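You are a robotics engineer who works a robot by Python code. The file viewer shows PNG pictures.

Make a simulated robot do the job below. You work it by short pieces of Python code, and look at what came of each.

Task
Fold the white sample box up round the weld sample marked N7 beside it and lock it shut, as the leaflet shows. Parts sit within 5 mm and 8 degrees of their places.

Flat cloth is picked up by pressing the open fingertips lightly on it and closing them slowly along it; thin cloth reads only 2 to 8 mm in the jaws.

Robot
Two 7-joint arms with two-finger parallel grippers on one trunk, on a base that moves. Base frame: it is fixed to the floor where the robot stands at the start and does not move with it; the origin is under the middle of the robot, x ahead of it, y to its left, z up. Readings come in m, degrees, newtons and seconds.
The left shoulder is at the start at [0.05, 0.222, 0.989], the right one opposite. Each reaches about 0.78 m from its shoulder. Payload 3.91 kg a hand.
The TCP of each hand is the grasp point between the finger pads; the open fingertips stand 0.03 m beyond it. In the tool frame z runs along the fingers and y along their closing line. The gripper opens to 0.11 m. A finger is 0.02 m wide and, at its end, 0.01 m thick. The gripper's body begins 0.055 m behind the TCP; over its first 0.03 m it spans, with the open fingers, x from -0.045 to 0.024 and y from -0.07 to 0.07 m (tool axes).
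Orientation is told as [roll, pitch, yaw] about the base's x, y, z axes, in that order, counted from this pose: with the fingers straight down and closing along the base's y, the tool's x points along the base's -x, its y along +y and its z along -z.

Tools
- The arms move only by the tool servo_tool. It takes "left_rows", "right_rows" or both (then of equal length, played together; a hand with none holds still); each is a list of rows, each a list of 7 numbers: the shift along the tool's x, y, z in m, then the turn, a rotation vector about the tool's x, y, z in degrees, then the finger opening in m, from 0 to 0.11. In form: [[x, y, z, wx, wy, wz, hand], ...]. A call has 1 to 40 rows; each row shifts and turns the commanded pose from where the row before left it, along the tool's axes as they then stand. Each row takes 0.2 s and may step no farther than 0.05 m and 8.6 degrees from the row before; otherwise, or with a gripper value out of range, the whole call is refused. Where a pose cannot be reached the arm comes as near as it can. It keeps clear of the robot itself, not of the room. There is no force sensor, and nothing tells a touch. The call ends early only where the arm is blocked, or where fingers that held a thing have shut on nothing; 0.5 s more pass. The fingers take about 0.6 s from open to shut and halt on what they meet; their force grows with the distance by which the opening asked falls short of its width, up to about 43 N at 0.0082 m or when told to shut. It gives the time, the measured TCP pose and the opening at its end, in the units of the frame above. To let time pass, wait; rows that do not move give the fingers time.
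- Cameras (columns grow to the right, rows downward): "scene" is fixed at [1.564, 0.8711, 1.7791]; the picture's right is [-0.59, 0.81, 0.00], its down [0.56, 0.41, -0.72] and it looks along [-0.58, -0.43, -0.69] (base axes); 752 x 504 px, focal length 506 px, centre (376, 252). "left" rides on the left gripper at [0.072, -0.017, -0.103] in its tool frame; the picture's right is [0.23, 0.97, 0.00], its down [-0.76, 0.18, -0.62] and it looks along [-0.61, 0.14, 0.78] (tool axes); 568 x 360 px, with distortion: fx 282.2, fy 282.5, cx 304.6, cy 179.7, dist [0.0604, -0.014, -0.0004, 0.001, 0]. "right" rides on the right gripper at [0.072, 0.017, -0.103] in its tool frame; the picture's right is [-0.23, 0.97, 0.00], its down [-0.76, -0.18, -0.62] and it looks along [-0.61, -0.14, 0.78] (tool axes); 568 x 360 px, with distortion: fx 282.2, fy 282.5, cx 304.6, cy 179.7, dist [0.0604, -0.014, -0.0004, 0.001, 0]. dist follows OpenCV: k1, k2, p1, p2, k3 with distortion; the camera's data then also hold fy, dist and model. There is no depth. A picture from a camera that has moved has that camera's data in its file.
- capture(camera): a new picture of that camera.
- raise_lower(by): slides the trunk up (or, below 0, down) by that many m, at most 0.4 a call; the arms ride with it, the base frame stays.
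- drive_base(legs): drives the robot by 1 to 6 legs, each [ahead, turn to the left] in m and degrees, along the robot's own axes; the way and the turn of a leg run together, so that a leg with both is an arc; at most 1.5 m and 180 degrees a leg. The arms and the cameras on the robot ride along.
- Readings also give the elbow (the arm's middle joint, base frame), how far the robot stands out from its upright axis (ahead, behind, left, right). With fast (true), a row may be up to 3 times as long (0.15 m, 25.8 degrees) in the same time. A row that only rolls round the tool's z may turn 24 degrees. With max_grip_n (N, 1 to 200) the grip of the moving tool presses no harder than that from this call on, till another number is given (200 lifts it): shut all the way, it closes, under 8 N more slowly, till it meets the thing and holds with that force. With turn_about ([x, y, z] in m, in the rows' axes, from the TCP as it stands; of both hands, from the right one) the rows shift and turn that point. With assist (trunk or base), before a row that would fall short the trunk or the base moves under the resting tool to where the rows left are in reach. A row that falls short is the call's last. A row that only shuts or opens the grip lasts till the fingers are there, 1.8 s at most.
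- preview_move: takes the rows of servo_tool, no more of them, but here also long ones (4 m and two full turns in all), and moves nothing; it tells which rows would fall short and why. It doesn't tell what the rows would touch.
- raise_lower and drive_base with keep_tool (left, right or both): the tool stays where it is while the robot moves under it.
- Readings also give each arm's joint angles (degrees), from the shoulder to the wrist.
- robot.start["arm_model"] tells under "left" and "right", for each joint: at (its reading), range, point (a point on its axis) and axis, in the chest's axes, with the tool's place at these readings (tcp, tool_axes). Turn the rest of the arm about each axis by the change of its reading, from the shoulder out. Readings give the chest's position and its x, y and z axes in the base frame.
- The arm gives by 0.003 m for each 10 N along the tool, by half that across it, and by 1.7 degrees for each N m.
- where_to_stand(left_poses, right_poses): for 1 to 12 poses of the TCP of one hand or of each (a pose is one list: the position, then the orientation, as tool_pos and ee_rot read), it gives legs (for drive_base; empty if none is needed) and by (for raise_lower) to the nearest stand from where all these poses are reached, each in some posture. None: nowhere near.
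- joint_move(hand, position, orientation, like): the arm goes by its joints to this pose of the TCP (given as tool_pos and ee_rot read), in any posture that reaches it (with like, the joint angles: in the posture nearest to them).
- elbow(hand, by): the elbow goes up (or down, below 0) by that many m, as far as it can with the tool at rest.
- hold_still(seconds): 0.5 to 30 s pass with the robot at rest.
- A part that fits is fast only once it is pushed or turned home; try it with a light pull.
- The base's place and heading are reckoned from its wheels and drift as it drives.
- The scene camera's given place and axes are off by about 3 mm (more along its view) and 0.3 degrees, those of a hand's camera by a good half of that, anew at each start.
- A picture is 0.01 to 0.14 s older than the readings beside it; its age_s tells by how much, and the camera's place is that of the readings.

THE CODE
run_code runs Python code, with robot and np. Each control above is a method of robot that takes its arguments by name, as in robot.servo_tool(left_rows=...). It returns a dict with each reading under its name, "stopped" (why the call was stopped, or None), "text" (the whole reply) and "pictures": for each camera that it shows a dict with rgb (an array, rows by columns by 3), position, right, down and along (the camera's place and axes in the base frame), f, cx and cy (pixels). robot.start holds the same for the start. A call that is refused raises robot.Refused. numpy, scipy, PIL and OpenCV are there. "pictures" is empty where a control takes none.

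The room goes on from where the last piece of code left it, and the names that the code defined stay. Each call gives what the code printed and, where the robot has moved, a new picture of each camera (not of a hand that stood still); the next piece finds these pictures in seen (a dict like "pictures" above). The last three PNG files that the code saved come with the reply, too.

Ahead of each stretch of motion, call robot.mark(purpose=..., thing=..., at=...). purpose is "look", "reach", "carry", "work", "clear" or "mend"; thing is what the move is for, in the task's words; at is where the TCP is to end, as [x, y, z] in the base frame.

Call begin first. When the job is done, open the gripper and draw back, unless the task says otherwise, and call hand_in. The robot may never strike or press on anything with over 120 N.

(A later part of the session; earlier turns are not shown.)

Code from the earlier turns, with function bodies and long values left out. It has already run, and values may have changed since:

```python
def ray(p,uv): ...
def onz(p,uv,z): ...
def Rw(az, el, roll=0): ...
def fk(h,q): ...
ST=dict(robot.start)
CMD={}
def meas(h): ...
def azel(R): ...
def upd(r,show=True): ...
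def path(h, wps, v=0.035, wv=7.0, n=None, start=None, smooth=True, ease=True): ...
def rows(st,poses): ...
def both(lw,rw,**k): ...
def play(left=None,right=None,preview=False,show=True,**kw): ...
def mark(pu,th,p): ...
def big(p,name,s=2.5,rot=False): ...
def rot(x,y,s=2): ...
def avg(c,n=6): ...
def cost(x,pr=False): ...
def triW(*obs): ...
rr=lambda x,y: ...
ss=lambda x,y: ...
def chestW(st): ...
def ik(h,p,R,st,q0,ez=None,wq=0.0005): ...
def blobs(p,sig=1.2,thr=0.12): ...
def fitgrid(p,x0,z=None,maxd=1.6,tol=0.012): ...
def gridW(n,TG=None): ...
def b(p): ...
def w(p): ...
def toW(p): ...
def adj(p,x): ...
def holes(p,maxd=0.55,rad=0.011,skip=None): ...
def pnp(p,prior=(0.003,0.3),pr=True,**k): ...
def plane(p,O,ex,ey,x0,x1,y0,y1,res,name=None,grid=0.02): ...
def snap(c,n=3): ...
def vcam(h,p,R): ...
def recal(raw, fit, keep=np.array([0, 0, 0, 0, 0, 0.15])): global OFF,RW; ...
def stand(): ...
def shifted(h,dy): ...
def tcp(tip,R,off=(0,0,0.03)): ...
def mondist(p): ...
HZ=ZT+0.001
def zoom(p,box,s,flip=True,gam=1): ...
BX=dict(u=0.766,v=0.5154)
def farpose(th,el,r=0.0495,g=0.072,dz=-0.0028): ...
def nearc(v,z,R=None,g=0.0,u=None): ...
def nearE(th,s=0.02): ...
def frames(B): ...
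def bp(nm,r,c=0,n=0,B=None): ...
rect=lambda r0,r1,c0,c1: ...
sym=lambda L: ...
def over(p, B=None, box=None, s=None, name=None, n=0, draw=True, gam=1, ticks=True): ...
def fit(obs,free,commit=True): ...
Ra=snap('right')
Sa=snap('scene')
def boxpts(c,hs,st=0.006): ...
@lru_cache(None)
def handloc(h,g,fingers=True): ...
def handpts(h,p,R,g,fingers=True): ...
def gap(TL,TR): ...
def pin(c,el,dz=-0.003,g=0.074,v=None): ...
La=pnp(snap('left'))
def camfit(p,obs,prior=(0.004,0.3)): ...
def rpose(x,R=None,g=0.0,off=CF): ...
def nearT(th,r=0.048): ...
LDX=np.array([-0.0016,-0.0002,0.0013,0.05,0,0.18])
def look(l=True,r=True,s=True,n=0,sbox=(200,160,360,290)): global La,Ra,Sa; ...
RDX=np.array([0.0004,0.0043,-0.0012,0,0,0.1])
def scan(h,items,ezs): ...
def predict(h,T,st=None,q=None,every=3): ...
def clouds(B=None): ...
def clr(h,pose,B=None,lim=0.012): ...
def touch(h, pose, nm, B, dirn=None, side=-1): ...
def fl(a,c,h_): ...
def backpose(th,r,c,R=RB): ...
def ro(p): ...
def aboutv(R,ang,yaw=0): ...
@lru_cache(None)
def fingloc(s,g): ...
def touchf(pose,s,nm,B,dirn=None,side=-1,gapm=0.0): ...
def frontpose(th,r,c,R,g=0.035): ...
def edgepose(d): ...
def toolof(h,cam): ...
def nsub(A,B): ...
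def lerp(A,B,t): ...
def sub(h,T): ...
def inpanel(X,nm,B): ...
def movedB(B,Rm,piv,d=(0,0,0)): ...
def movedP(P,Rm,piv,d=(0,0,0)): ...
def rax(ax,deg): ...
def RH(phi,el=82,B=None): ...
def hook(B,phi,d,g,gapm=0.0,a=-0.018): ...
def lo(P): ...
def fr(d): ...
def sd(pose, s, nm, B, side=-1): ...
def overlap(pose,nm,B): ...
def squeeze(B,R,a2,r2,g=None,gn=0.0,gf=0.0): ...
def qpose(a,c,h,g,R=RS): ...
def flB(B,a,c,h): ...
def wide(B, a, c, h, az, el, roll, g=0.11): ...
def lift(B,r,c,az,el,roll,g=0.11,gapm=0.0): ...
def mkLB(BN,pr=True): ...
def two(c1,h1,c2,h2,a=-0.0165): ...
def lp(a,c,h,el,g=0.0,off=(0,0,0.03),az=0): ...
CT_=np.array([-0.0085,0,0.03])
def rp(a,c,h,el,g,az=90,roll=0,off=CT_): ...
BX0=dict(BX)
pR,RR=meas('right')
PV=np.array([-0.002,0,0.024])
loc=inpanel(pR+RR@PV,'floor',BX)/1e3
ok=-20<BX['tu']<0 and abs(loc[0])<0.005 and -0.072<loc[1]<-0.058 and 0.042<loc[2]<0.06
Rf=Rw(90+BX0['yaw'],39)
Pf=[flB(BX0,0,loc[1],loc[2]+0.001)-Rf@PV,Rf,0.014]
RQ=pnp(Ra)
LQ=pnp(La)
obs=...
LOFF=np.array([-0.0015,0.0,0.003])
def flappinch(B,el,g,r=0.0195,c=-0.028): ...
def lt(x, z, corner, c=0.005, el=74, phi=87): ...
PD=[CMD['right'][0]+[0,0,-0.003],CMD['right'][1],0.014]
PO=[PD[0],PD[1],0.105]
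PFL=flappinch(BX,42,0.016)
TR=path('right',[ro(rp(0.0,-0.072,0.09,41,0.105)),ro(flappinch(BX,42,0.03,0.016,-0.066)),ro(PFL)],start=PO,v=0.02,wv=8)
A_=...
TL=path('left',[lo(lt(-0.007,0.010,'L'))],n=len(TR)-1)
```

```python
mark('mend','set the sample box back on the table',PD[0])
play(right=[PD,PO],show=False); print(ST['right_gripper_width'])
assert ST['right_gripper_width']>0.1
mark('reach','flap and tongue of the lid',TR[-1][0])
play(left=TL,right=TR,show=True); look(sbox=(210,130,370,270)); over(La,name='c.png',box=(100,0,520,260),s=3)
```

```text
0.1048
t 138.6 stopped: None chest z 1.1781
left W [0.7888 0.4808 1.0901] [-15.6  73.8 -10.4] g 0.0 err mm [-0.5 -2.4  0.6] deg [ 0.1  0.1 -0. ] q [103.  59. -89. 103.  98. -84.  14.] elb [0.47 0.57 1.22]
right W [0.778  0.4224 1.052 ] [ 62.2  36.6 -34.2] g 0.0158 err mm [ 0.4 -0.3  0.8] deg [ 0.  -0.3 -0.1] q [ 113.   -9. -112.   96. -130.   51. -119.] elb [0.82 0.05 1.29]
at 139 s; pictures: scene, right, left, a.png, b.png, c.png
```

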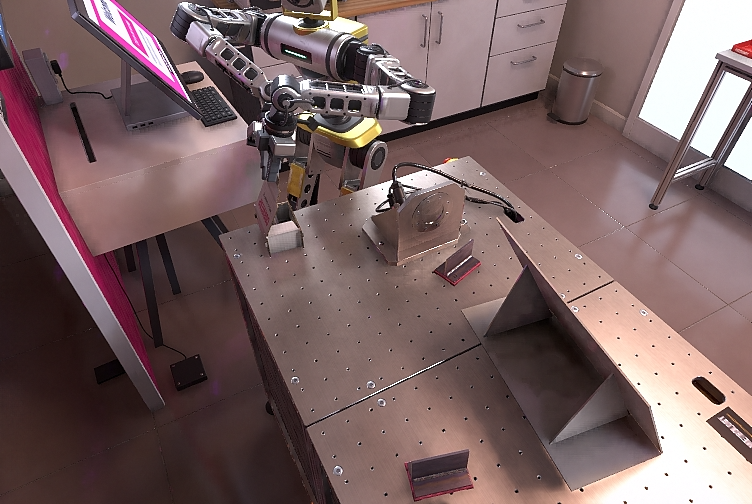

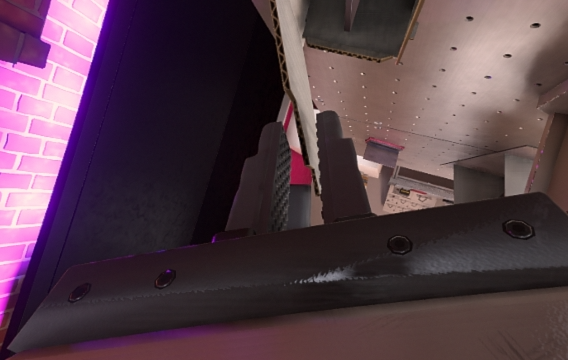

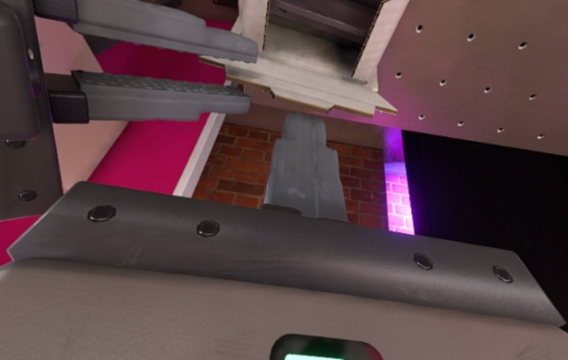

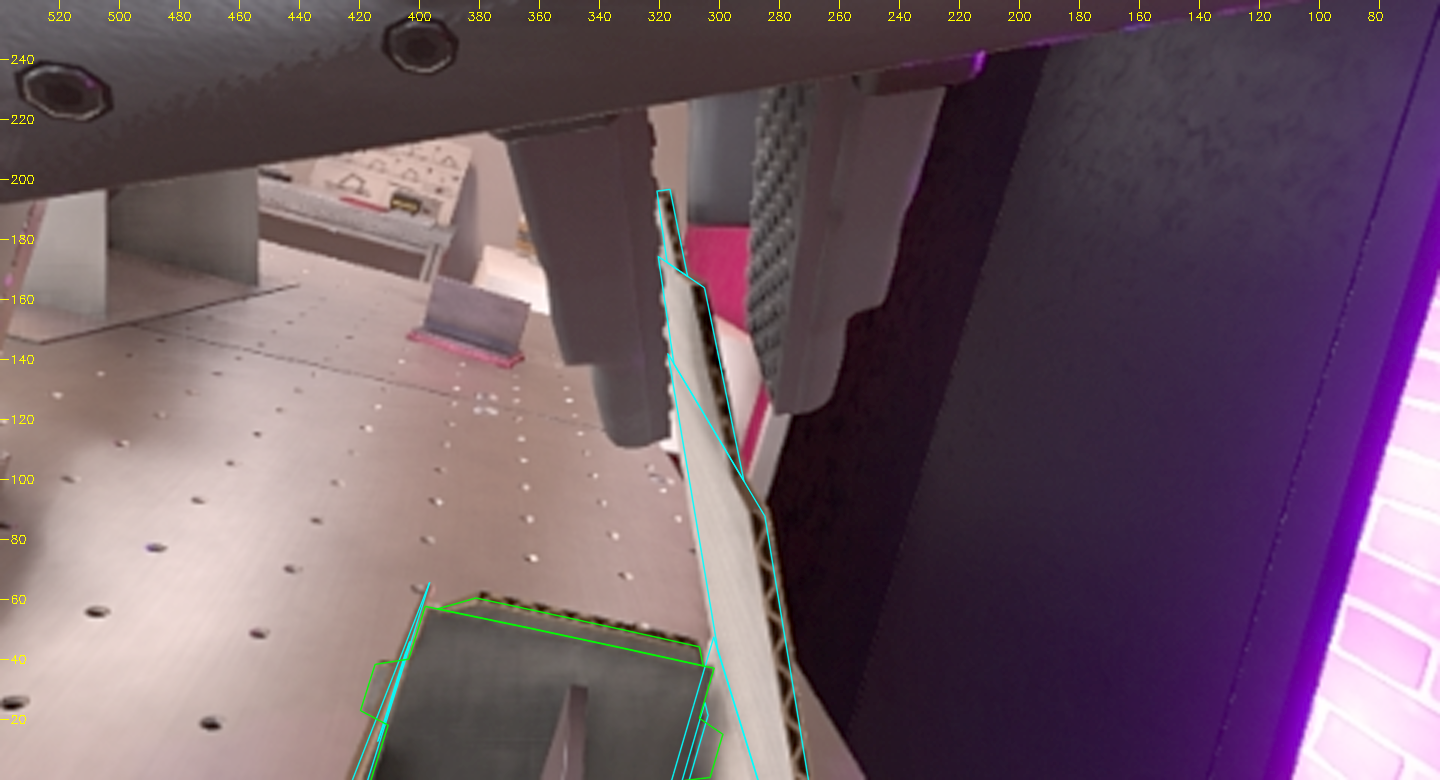

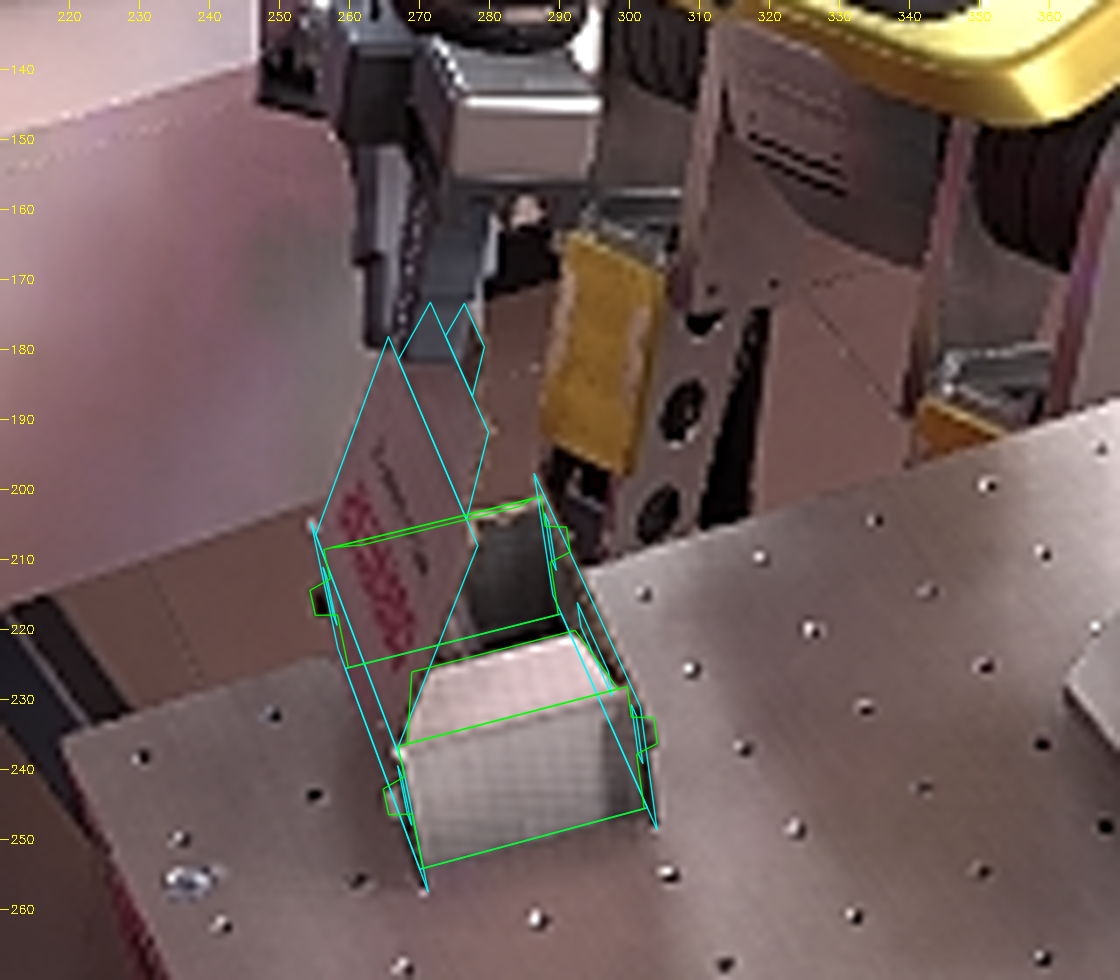

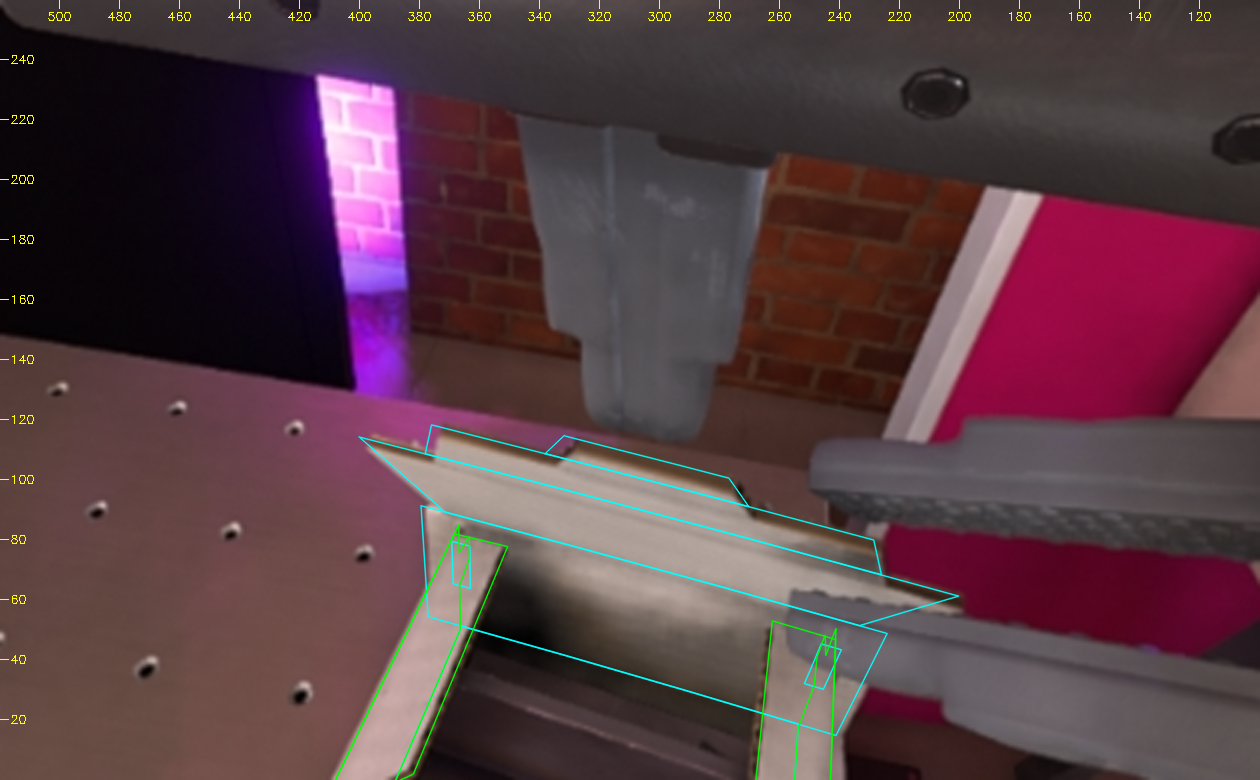

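```python
RQ=pnp(Ra); LQ=pnp(La); LQ['inv']=La['inv']
q2=camfit(LQ,[(('tong',0.0168,0.0135,0),(575,444)),(('tong',0.0168,-0.0135,0),(740,486)),(('flap',0.03,0.04,0),(441,433)),(('flap',0.03,-0.04,0),(886,546)),(('lid',0.0885,0.0635,0),(367,440)),(('lid',0.0885,-0.0635,0),(964,602))],prior=(0.002,0.1))
for h,q in (('left',LQ),('left',q2),('right',RQ)): print(h,'true-cmd',np.round((toolof(h,q)[0]-CMD[h][0])*1e3,1))
over(RQ,name='a.png',box=(280,0,440,90),s=8,gam=0.55)
```

```text
pnp n 10 mm [-0.2  2.3 -1.6] deg [ 0.09 -0.02 -0.07] rms 0.3
pnp n 11 mm [0.4 1.4 0.2] deg [-0.04  0.05  0.16] rms 0.14
cam mm [0.  0.6 1. ] [-0.04  0.03 -0.1 ] [ 0.   0.3  0.1  0.  -0.2  0.7  0.9 -0.4 -0.2 -0.5 -0.9 -0.1]
left true-cmd [-1.6 -1.2  1.6]
left true-cmd [-1.6 -0.8  2.5]
right true-cmd [ 0.4  1.1 -0.1]
at 139 s; pictures: a.png
```

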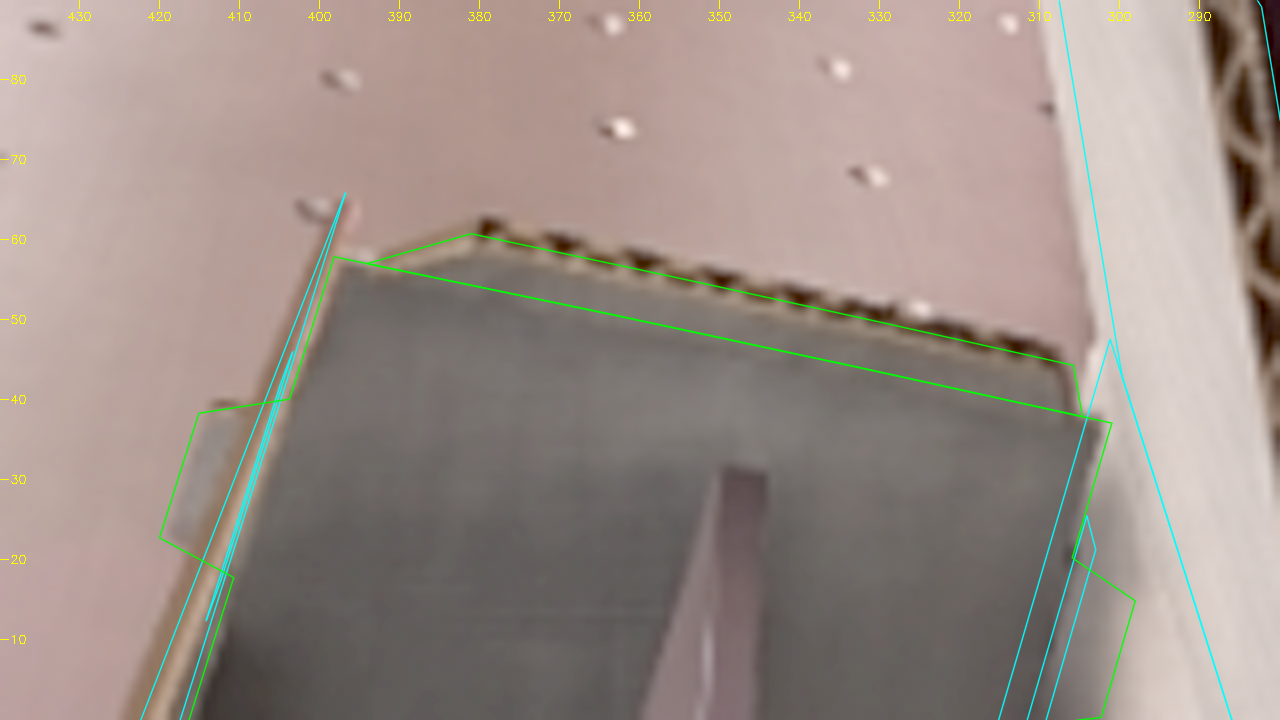

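```python
for hh in (0.050,0.051,0.053,0.055): print(hh,inpanel(onz(RQ,RQ['inv'](745,467),HZ+hh),'floor',BX),inpanel(onz(RQ,RQ['inv'](731,715),HZ+hh),'floor',BX))
LOFF=np.array([-0.0016,-0.001,0.0025])
PRP=[CMD['right'][0],CMD['right'][1],0.0]
WP=[lt(-0.001,0.011,'L'),lt(0.005,0.0102,'L'),lt(0.010,0.007,'L'),lt(0.016,0.004,'L'),lt(0.006,0.0035,'F'),lt(0.0115,0.002,'F')]
for p in WP: print(inpanel(np.array([[0.0085,0,0.03],[-0.0085,0,0.03]])@p[1].T+p[0],'tong',BX).tolist())
print(gap(WP,[PRP]))
```

```text
0.05 [ 4.  53.6 50. ] [ 2.7 16.4 50. ]
0.051 [ 3.7 51.7 51. ] [ 2.4 14.8 51. ]
0.053 [ 3.1 48.  53. ] [ 1.8 11.7 53. ]
0.055 [ 2.5 44.3 55. ] [ 1.2  8.6 55. ]
[[11.0, 5.0, -1.0], [7.9, 5.2, -17.7]]
[[10.2, 5.0, 5.0], [7.1, 5.2, -11.7]]
[[7.0, 5.0, 10.0], [3.9, 5.2, -6.7]]
[[4.0, 5.0, 16.0], [0.9, 5.2, -0.7]]
[[6.6, 4.8, 22.7], [3.5, 5.0, 6.0]]
[[5.1, 4.8, 28.2], [2.0, 5.0, 11.5]]
[29 27 25 23 23 22]
at 139 s; pictures: none, as the robot has not moved
```

```python
WP=[lt(-0.001,0.011,'L'),lt(0.005,0.0102,'L'),lt(0.011,0.0078,'L'),lt(0.001,0.0035,'F'),lt(0.008,0.003,'F'),lt(0.0125,0.001,'F'),lt(0.012,-0.004,'F')]
mark('work','crease the tongue of the lid',WP[-1][0])
play(right=[PRP],show=False); play(left=[lo(p) for p in WP],show=True); BX['tong']=110
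look(sbox=(210,130,370,270)); over(La,name='c.png',box=(180,0,460,200),s=4)
```

```text
t 141.3 stopped: None chest z 1.1773
left W [0.7634 0.4853 1.0721] [-14.1  72.8  -8.8] g 0.0 err mm [ 1.  -1.4  7.8] deg [ 0.3 -1.1 -0. ] q [101.  65. -89. 109.  97. -82.  14.] elb [0.44 0.57 1.21]
right W [0.7755 0.4202 1.0491] [ 62.9  36.5 -34.2] g 0.0016 err mm [-2.1 -2.5 -2.1] deg [ 0.1 -0.4  0.6] q [ 112.   -9. -112.   96. -131.   50. -118.] elb [0.83 0.05 1.28]
at 142 s; pictures: scene, right, left, a.png, b.png, c.png
```

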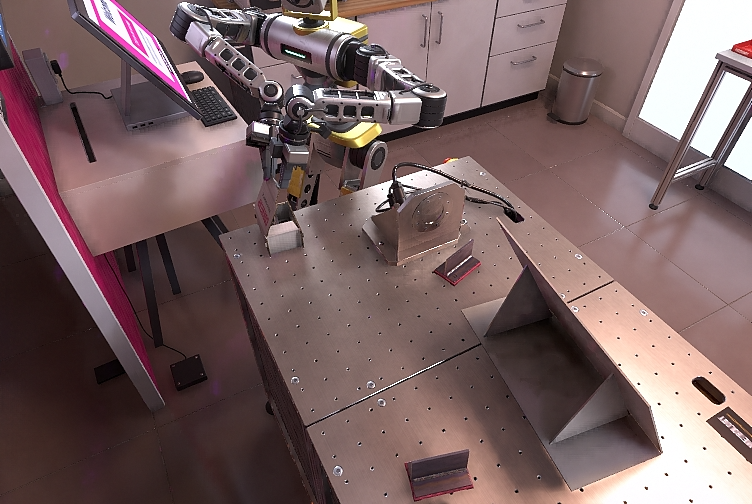

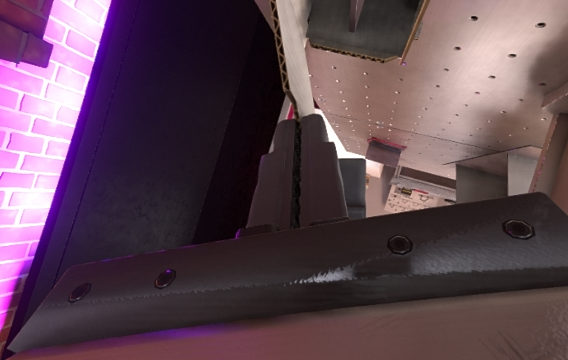

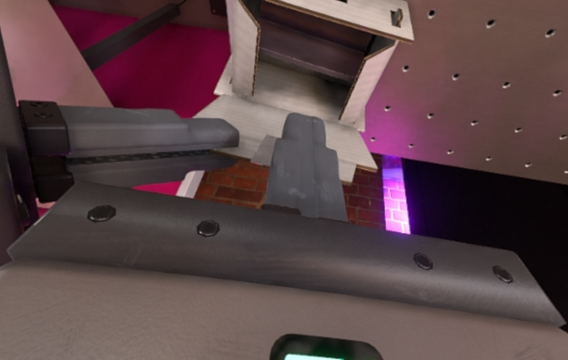

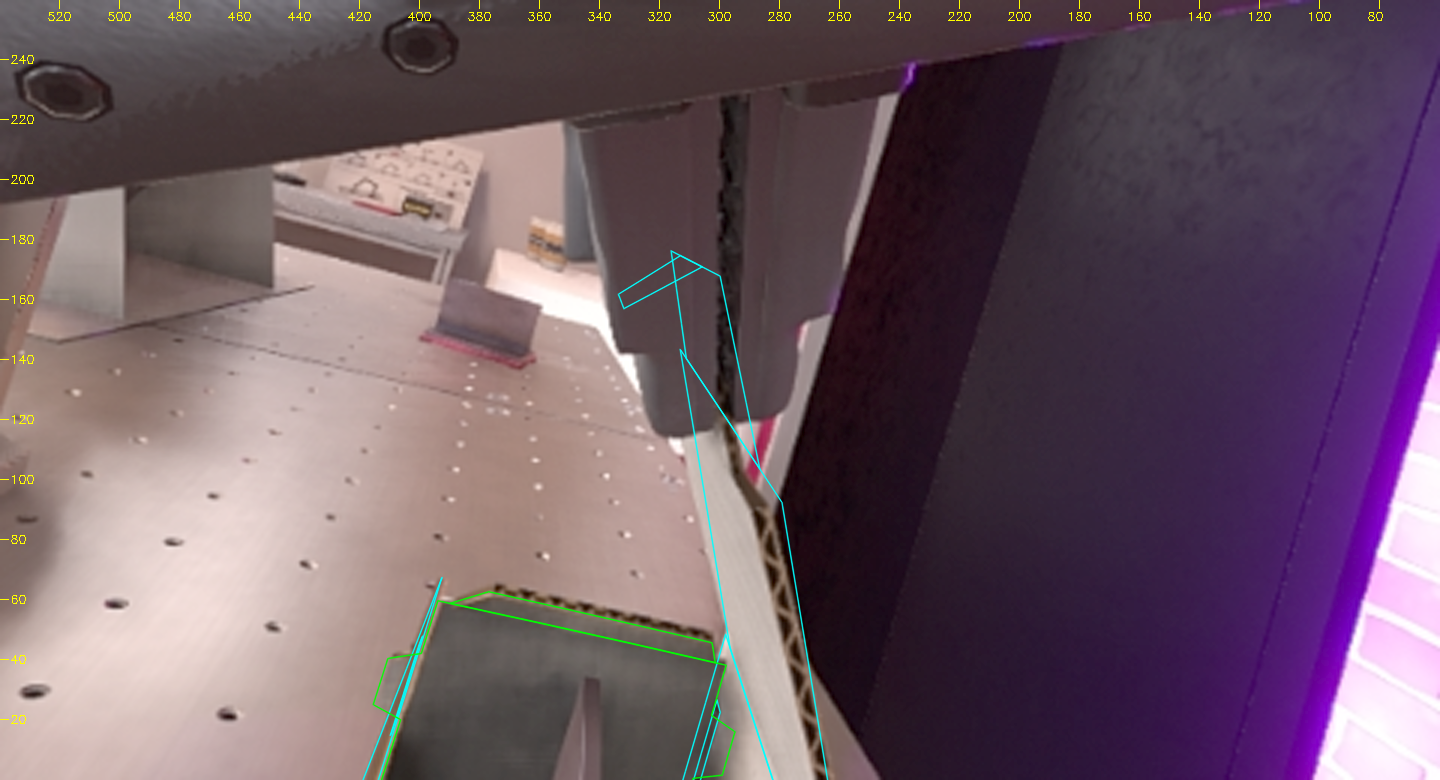

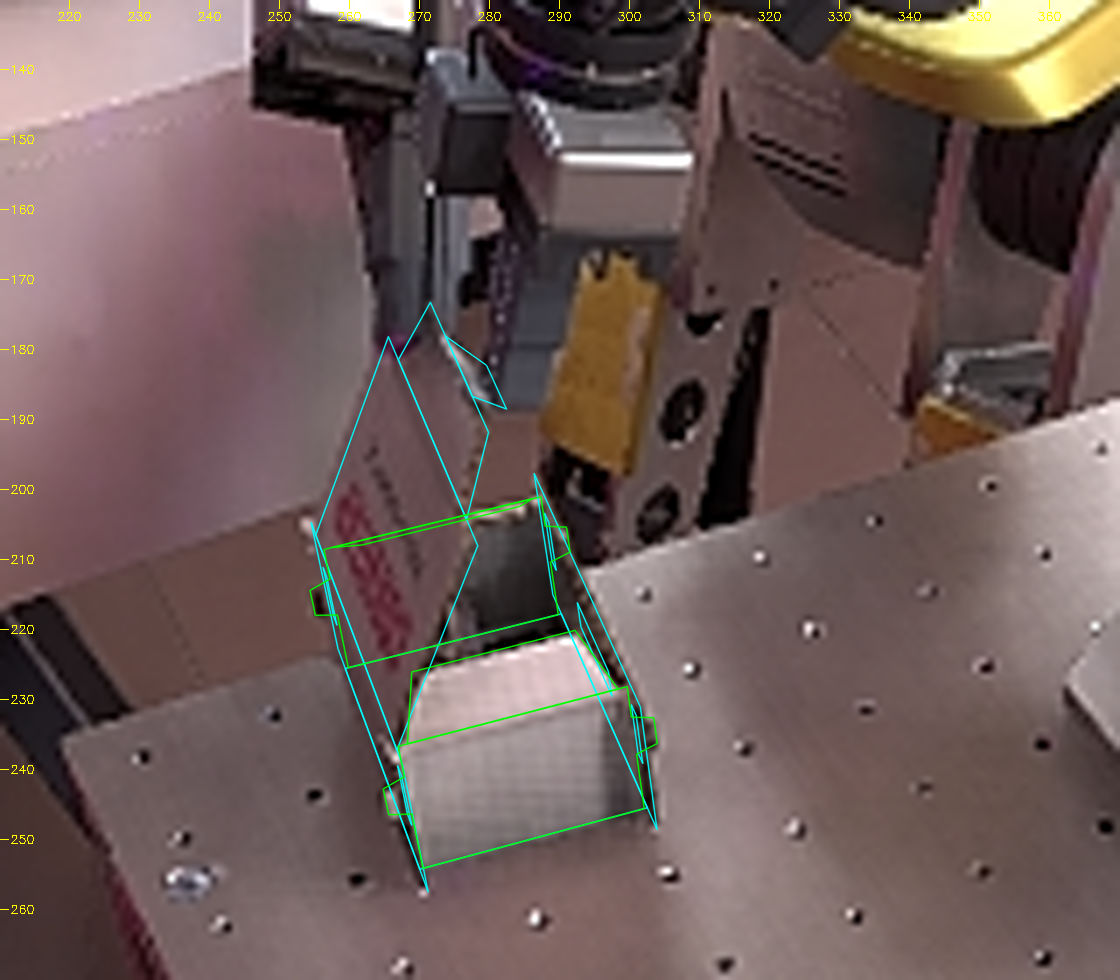

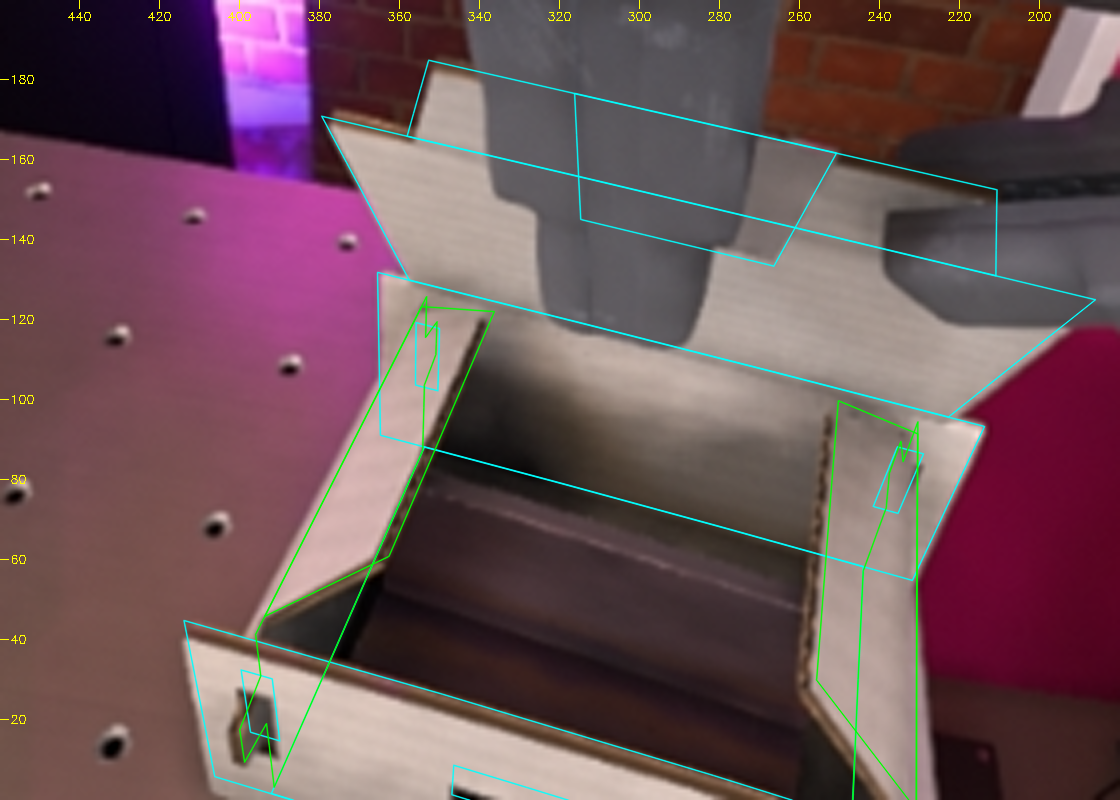

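```python
LQ=pnp(La); LQ['inv']=La['inv']; RQ=pnp(Ra); RQ['inv']=Ra['inv']
tL=toolof('left',LQ); tR=toolof('right',RQ)
obs=[(LQ,('tong',0.0168,-0.0135,-0.001),(773,264)),(LQ,('tong',0,-0.0185,-0.001),(837,152)),(LQ,('flap',0.03,0.04,0.001),(433,70)),(LQ,('lid',0.0885,0.0635,0),(331,115)),(LQ,('front',0.06,0.0714,-0.001),(184,638)),(LQ,('back',0.0622,-0.0714,0.001),(984,426)),(LQ,('back',0.0622,0.0714,0.001),(382,275)),(LQ,('front',0.0355,0.021,-0.001),(450,787)),
(RQ,('lid',0.0885,-0.0635,0),(763,506)),(RQ,('far',0.0595,-0.0413,0.001),(441,601)),(RQ,('far',0.0595,0.0413,0.001),(724,665))]
fit(obs,['u','v','yaw','back','lid','flap','tong'])
print('L,F in flap frame (r-30,c,n)',inpanel(np.array([[0.0085,0,0.03],[-0.0085,0,0.03]])@tL[1].T+tL[0],'flap',BX)-[30,0,0],'right tip',inpanel(tR[0]+tR[1]@CT_,'flap',BX), 'flap tilt by right hand',np.degrees(np.arcsin(tR[1][:,1]@frames(BX)['flap'][1])))
over(LQ,name='c.png',box=(180,0,460,200),s=4); over(RQ,name='a.png',box=(260,0,440,190),s=5,gam=0.55)
```

```text
pnp n 13 mm [0.7 2.  1.8] deg [-0.33 -0.    0.1 ] rms 0.21
pnp n 11 mm [ 0.2 -0.4  0. ] deg [-0.07  0.01  0.06] rms 0.33
{'u': 0.7948, 'v': 0.4769, 'yaw': -6.4831, 'back': 86.6763, 'lid': 31.6257, 'flap': -7.1734, 'tong': 102.5947} res [-1.  -0.2 -0.4 -1.1 -0.8  0.8  1.  -3.4  1.9  1.5 -0.3 -2.3 -0.5  0.9  1.4  1.2 -2.1  0.2  1.1  1.3 -0.5  0.4]
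L,F in flap frame (r-30,c,n) [[-2.7  4.9 31.5]
 [-4.2  5.4 14.6]] right tip [ 19.3 -28.7   4.1] flap tilt by right hand -5.515516493428859
at 142 s; pictures: c.png, a.png
```

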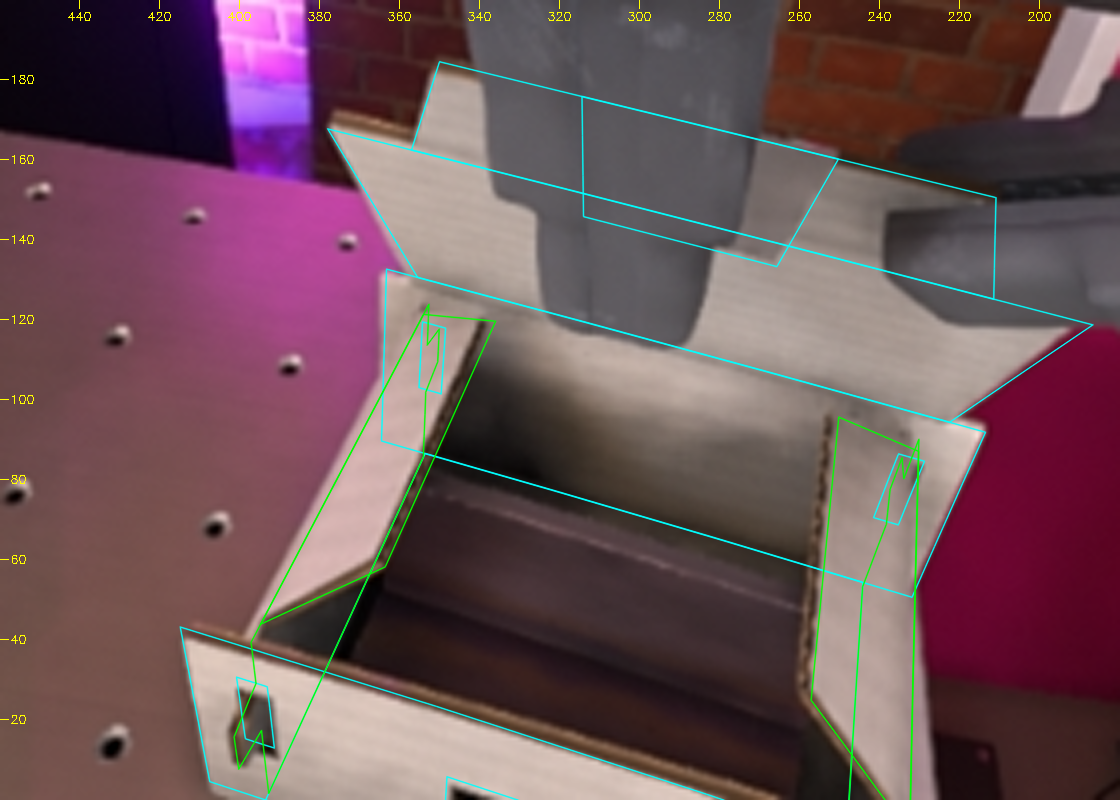

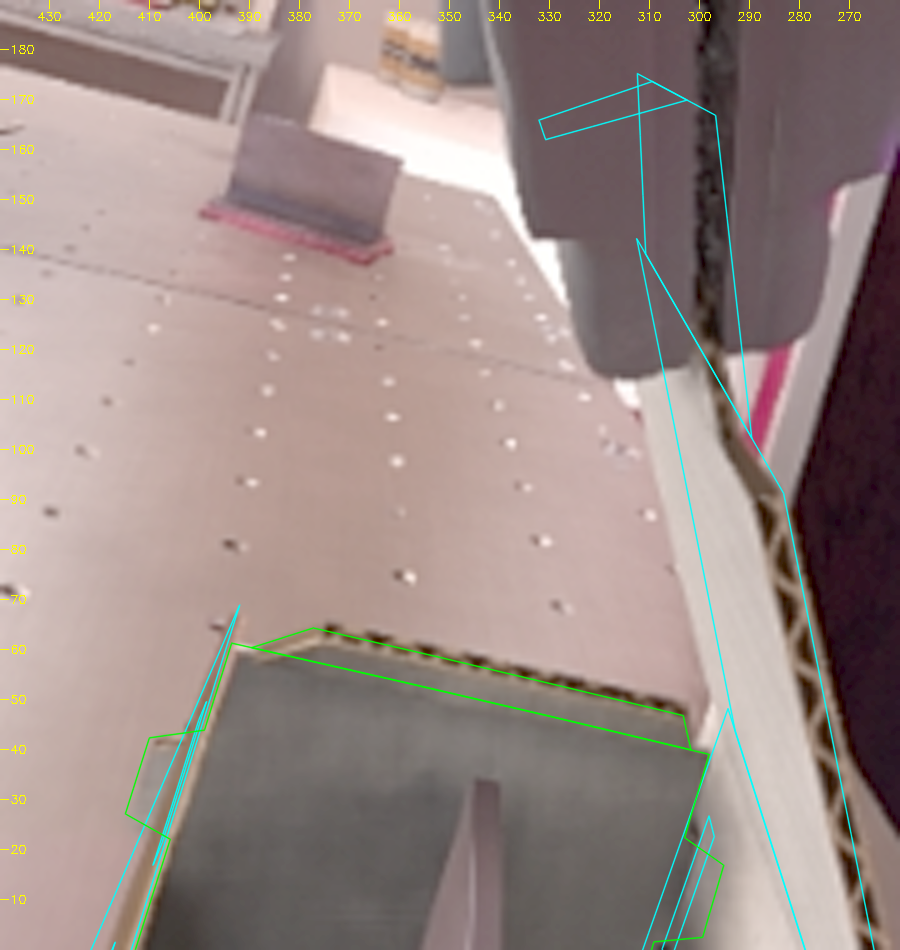

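```python
BX.update(u=0.7958,v=0.4758,yaw=-5.6,back=90,lid=26.5,flap=0,tong=95)
LQ['inv']=La['inv']
print('left true-cmd',np.round((tL[0]-CMD['left'][0])*1e3,1),'right',np.round((tR[0]-CMD['right'][0])*1e3,1))
def LF(t): return (inpanel(np.array([[0.0085,0,0.03],[-0.0085,0,0.03]])@t[1].T+t[0],'flap',BX)-[30,0,0]).round(1).tolist()
print('nominal',LF(tL),inpanel(tR[0]+tR[1]@CT_,'flap',BX))
q2=camfit(LQ,[(('tong',0,-0.0185,-0.0007),(837,152)),(('flap',0.03,0.04,0.001),(433,70)),(('flap',0.0,0.0485,0.001),(414,139)),(('lid',0.0885,0.0635,0.001),(327,120))],prior=(0.005,0.05)); print(LF(toolof('left',q2)))
over(q2,name='c.png',box=(200,90,400,200),s=6,draw=False,gam=0.8); over(Sa,name='b.png',box=(245,165,315,265),s=10)
```

```text
left true-cmd [-1.9  0.7  2. ] right [-1.1 -1.  -1.5]
nominal [[-1.1, 6.4, 29.3], [-4.2, 6.7, 12.6]] [ 18.5 -27.6   3.2]
cam mm [-3.3 -1.1  0.4] [ 0.01  0.01 -0.  ] [ 0.1 -0.2 -0.4  0.7  0.6 -0.4 -0.2 -0.1]
[[0.7, 5.0, 32.1], [-2.5, 5.3, 15.4]]
at 142 s; pictures: c.png, b.png
```

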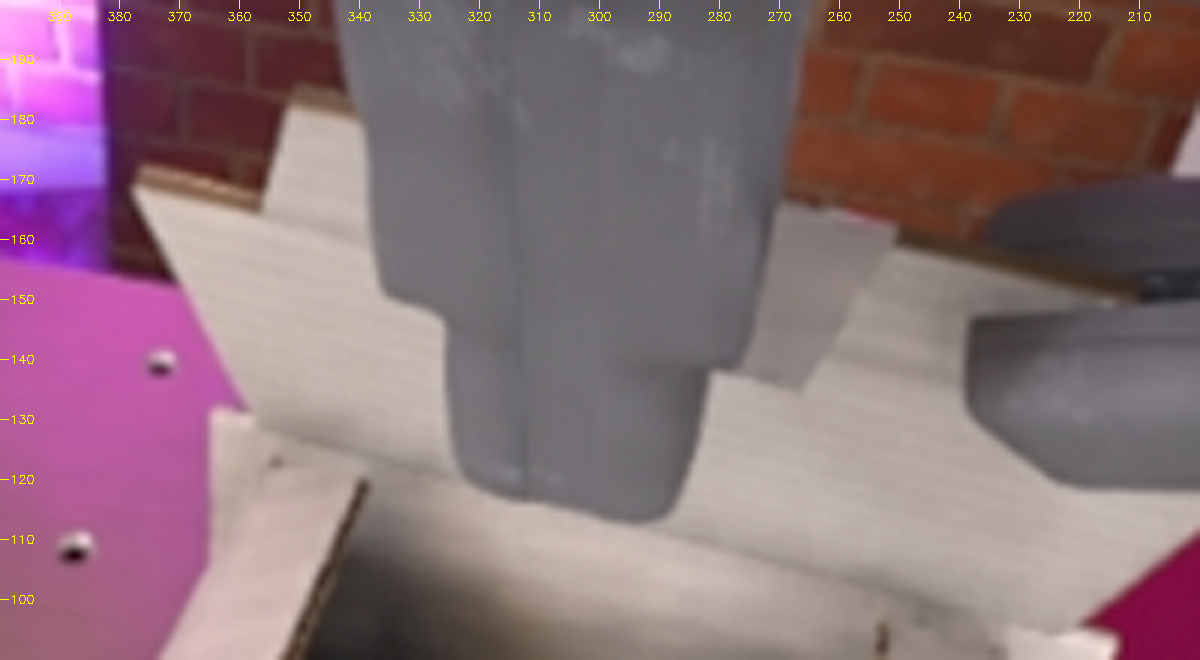

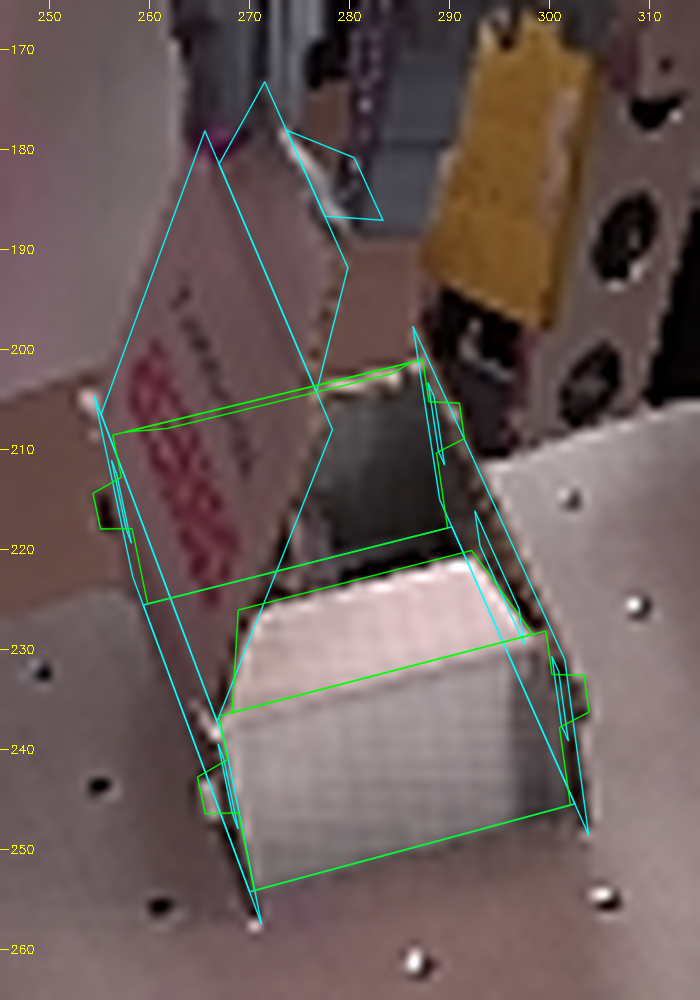

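```python
r=robot.capture(camera='left'); upd(r)
def camat(q,t,P):
    Rm=P[1]@t[1].T; o=dict(q); o['position']=Rm@(q['position']-t[0])+P[0]
    for k in ('right','down','along'): o[k]=Rm@q[k]
    return o
Pn=flappinch(BX,42,0.002); RF=camat(RQ,tR,Pn); over(RF,name='a.png',box=(260,60,400,230),s=6,gam=0.6)
def onplane(q,uv,o_,n_):
    o,d=ray(q,uv); return o+d*((o_-o)@n_)/(d@n_)
Vv=frames(BX)['floor'][2]
for c_ in (0.006,0.012,0.016): print(c_,inpanel(onplane(RF,(440-415.5/5,190-82.5/5),bp('flap',0,c_),Vv),'flap',BX)-[30,0,0])
```

```text
t None stopped: None chest z 1.1773
left W [0.7634 0.4853 1.0721] [-14.1  72.8  -8.8] g 0.0 err mm [ 1.  -1.4  7.8] deg [ 0.3 -1.1 -0. ] q [101.  65. -89. 109.  97. -82.  14.] elb [0.44 0.57 1.21]
right W [0.7755 0.4202 1.0491] [ 62.9  36.5 -34.2] g 0.0016 err mm [-2.1 -2.5 -2.1] deg [ 0.1 -0.4  0.6] q [ 112.   -9. -112.   96. -131.   50. -118.] elb [0.83 0.05 1.28]
0.006 [ 5.6  6.  25.6]
0.012 [ 5.2 12.  25.9]
0.016 [ 5.  16.  26.1]
at 142 s; pictures: a.png
```

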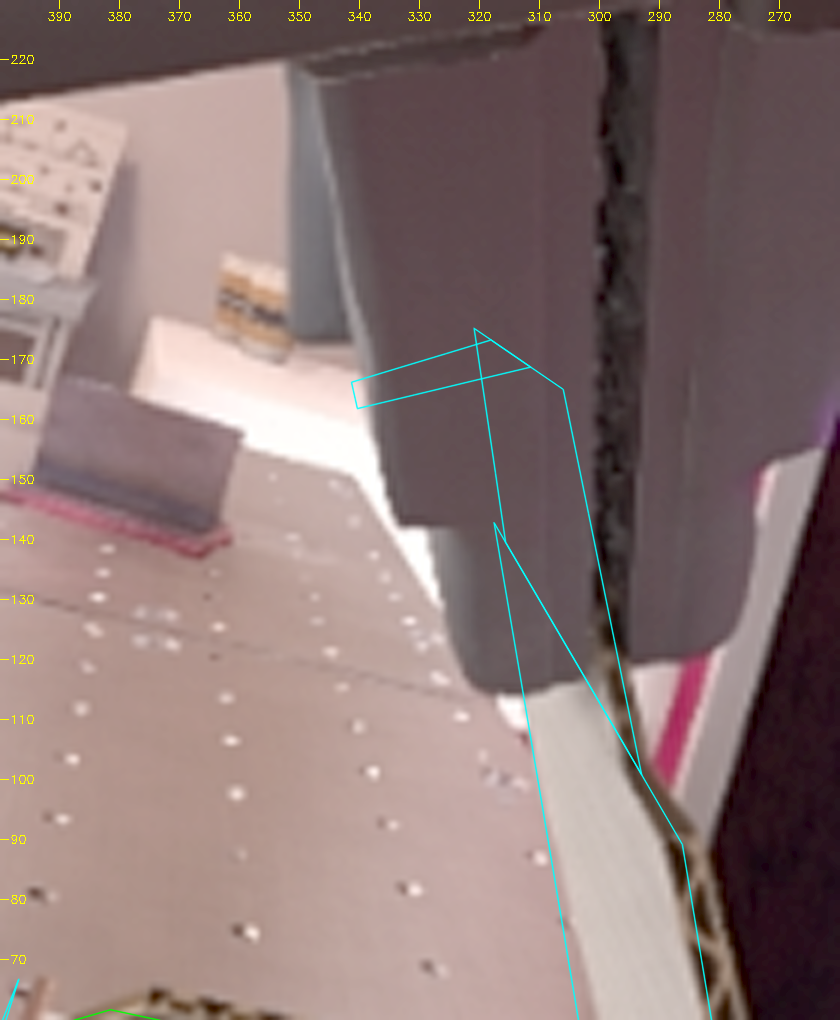

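```python
def tongueview():
    global Ra,La,RQ,LQ,RF,tR,tL,Sa
    Ra=adj(snap('right'),RDX); La=adj(snap('left'),LDX); Sa=snap('scene'); RQ=pnp(Ra); LQ=pnp(La); tR=toolof('right',RQ); tL=toolof('left',LQ)
    print('left true-cmd',np.round((tL[0]-CMD['left'][0])*1e3,1),'right',np.round((tR[0]-CMD['right'][0])*1e3,1))
    RF=camat(RQ,tR,Pn); over(RF,name='a.png',box=(260,60,400,230),s=6,gam=0.6)
    Rm=Pn[1]@tR[1].T; print('L,F (z,c,x) by both poses',LF([Rm@(tL[0]-tR[0])+Pn[0],Rm@tL[1]]))
    over(LQ,name='c.png',box=(200,90,400,200),s=6,draw=False,gam=0.8); over(Sa,name='b.png',box=(245,165,315,265),s=10)
tongueview()
```

```text
pnp n 12 mm [ 0.4  1.2 -1.4] deg [ 0.   -0.03  0.26] rms 0.4
pnp n 13 mm [0.8 2.  1.9] deg [-0.34 -0.    0.1 ] rms 0.21
left true-cmd [-1.8  0.7  2. ] right [3.3 0.3 0. ]
L,F (z,c,x) by both poses [[0.5, 4.2, 31.2], [-2.7, 4.6, 14.5]]
at 142 s; pictures: a.png, c.png, b.png
```

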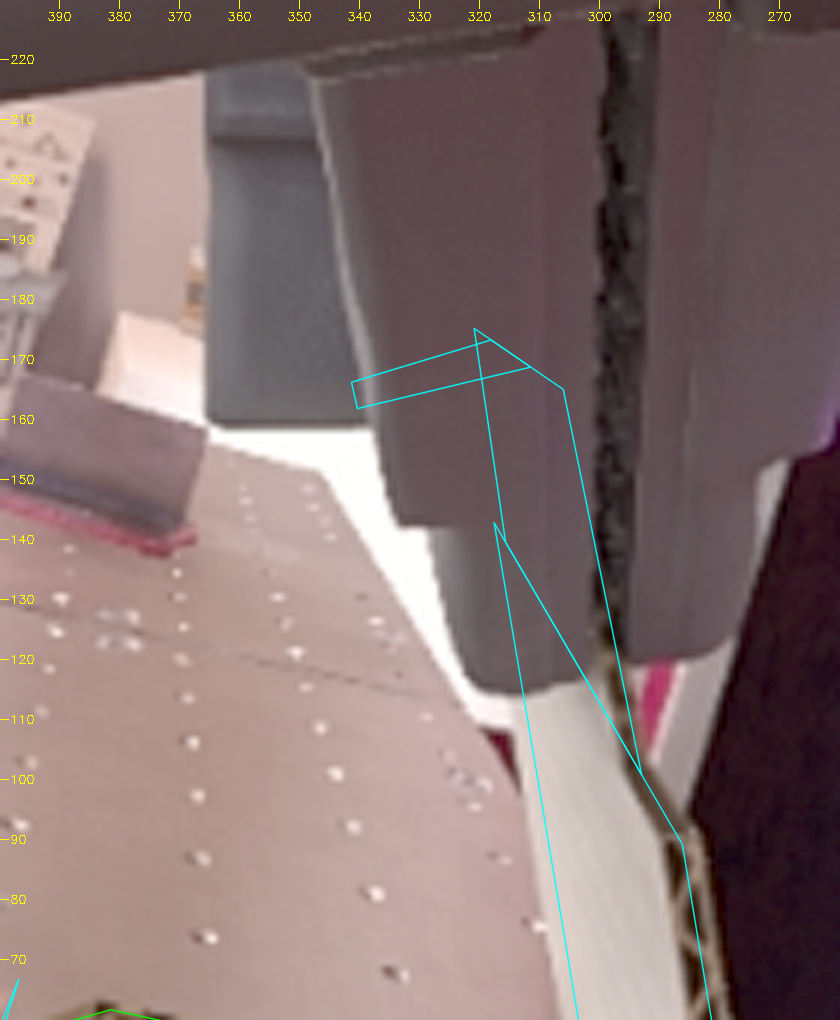

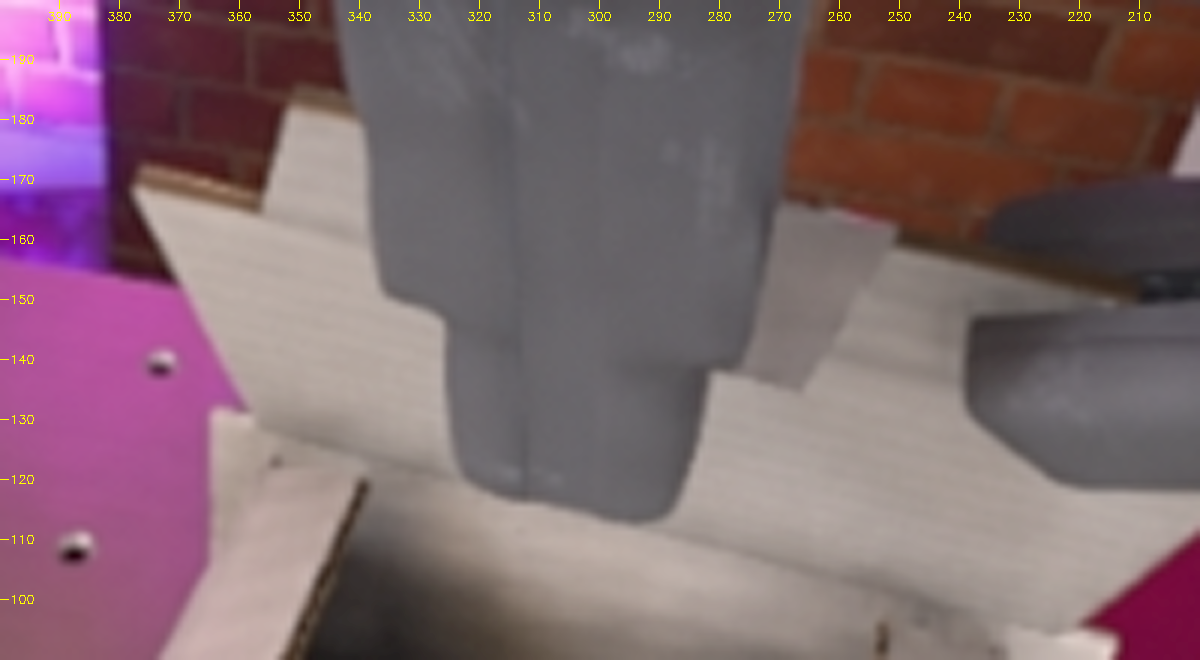

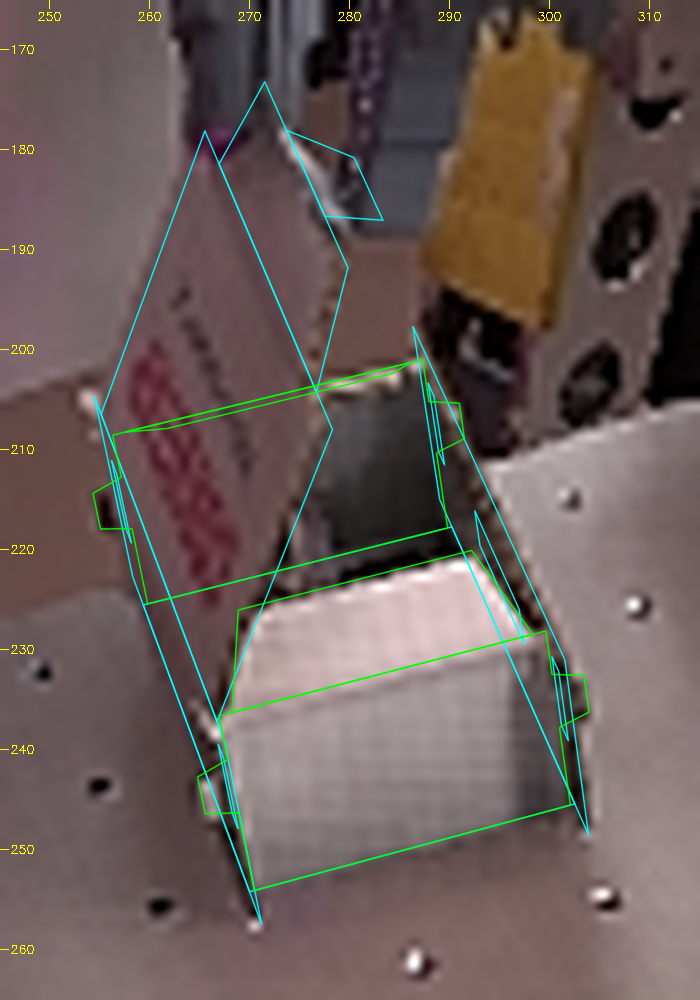

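```python
for c_ in (0.0,0.006,0.012): print(c_,inpanel(onplane(RF,(365.5,158.3),bp('flap',0,c_),Vv),'flap',BX)-[30,0,0])
print(inpanel(onplane(RF,(294.5,101.5),bp('flap',0,-0.0485),Vv),'flap',BX),inpanel(onplane(RF,(286,91),bp('flap',0,-0.0635),Vv),'flap',BX))
```

```text
0.0 [-2.4 -0.  32.1]
0.006 [-3.   6.  32.6]
0.012 [-3.7 12.  33.1]
[  0.4 -48.5   0.6] [  0.7 -63.5  -0.2]
at 142 s; pictures: none, as the robot has not moved
```

```python
o,e,l,n=frames(BX)['flap']; C0=list(CMD['left'])
def dl(dx,dz): return [C0[0]+n*dx+e*dz,C0[1],0.0]
play(left=[dl(-0.0015,-0.0033),dl(-0.0038,-0.006),dl(-0.0038,-0.006)],show=True); BX['tong']=135; tongueview()
```

```text
t 142.4 stopped: None chest z 1.1784
left W [0.7693 0.4865 1.0607] [-15.9  74.1 -10.6] g 0.0 err mm [0.9 0.5 0.1] deg [ 0.1  0.4 -0.1] q [100.  64. -90. 108.  96. -81.  14.] elb [0.44 0.58 1.2 ]
right W [0.779  0.4212 1.0519] [ 62.   36.5 -34.2] g 0.0016 err mm [ 1.4 -1.5  0.7] deg [ 0.1 -0.4 -0.3] q [ 113.   -9. -112.   96. -131.   51. -118.] elb [0.83 0.05 1.28]
pnp n 11 mm [ 0.8  1.  -1.4] deg [0.01 0.09 0.24] rms 0.44
pnp n 13 mm [-0.4  2.1  0.9] deg [-0.21  0.14  0.26] rms 0.16
left true-cmd [-1.6 -0.1  1.9] right [ 2.1  0.4 -0.3]
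L,F (z,c,x) by both poses [[-5.9, 3.4, 26.2], [-9.1, 3.9, 9.5]]
at 142 s; pictures: scene, left, a.png, c.png, b.png
```

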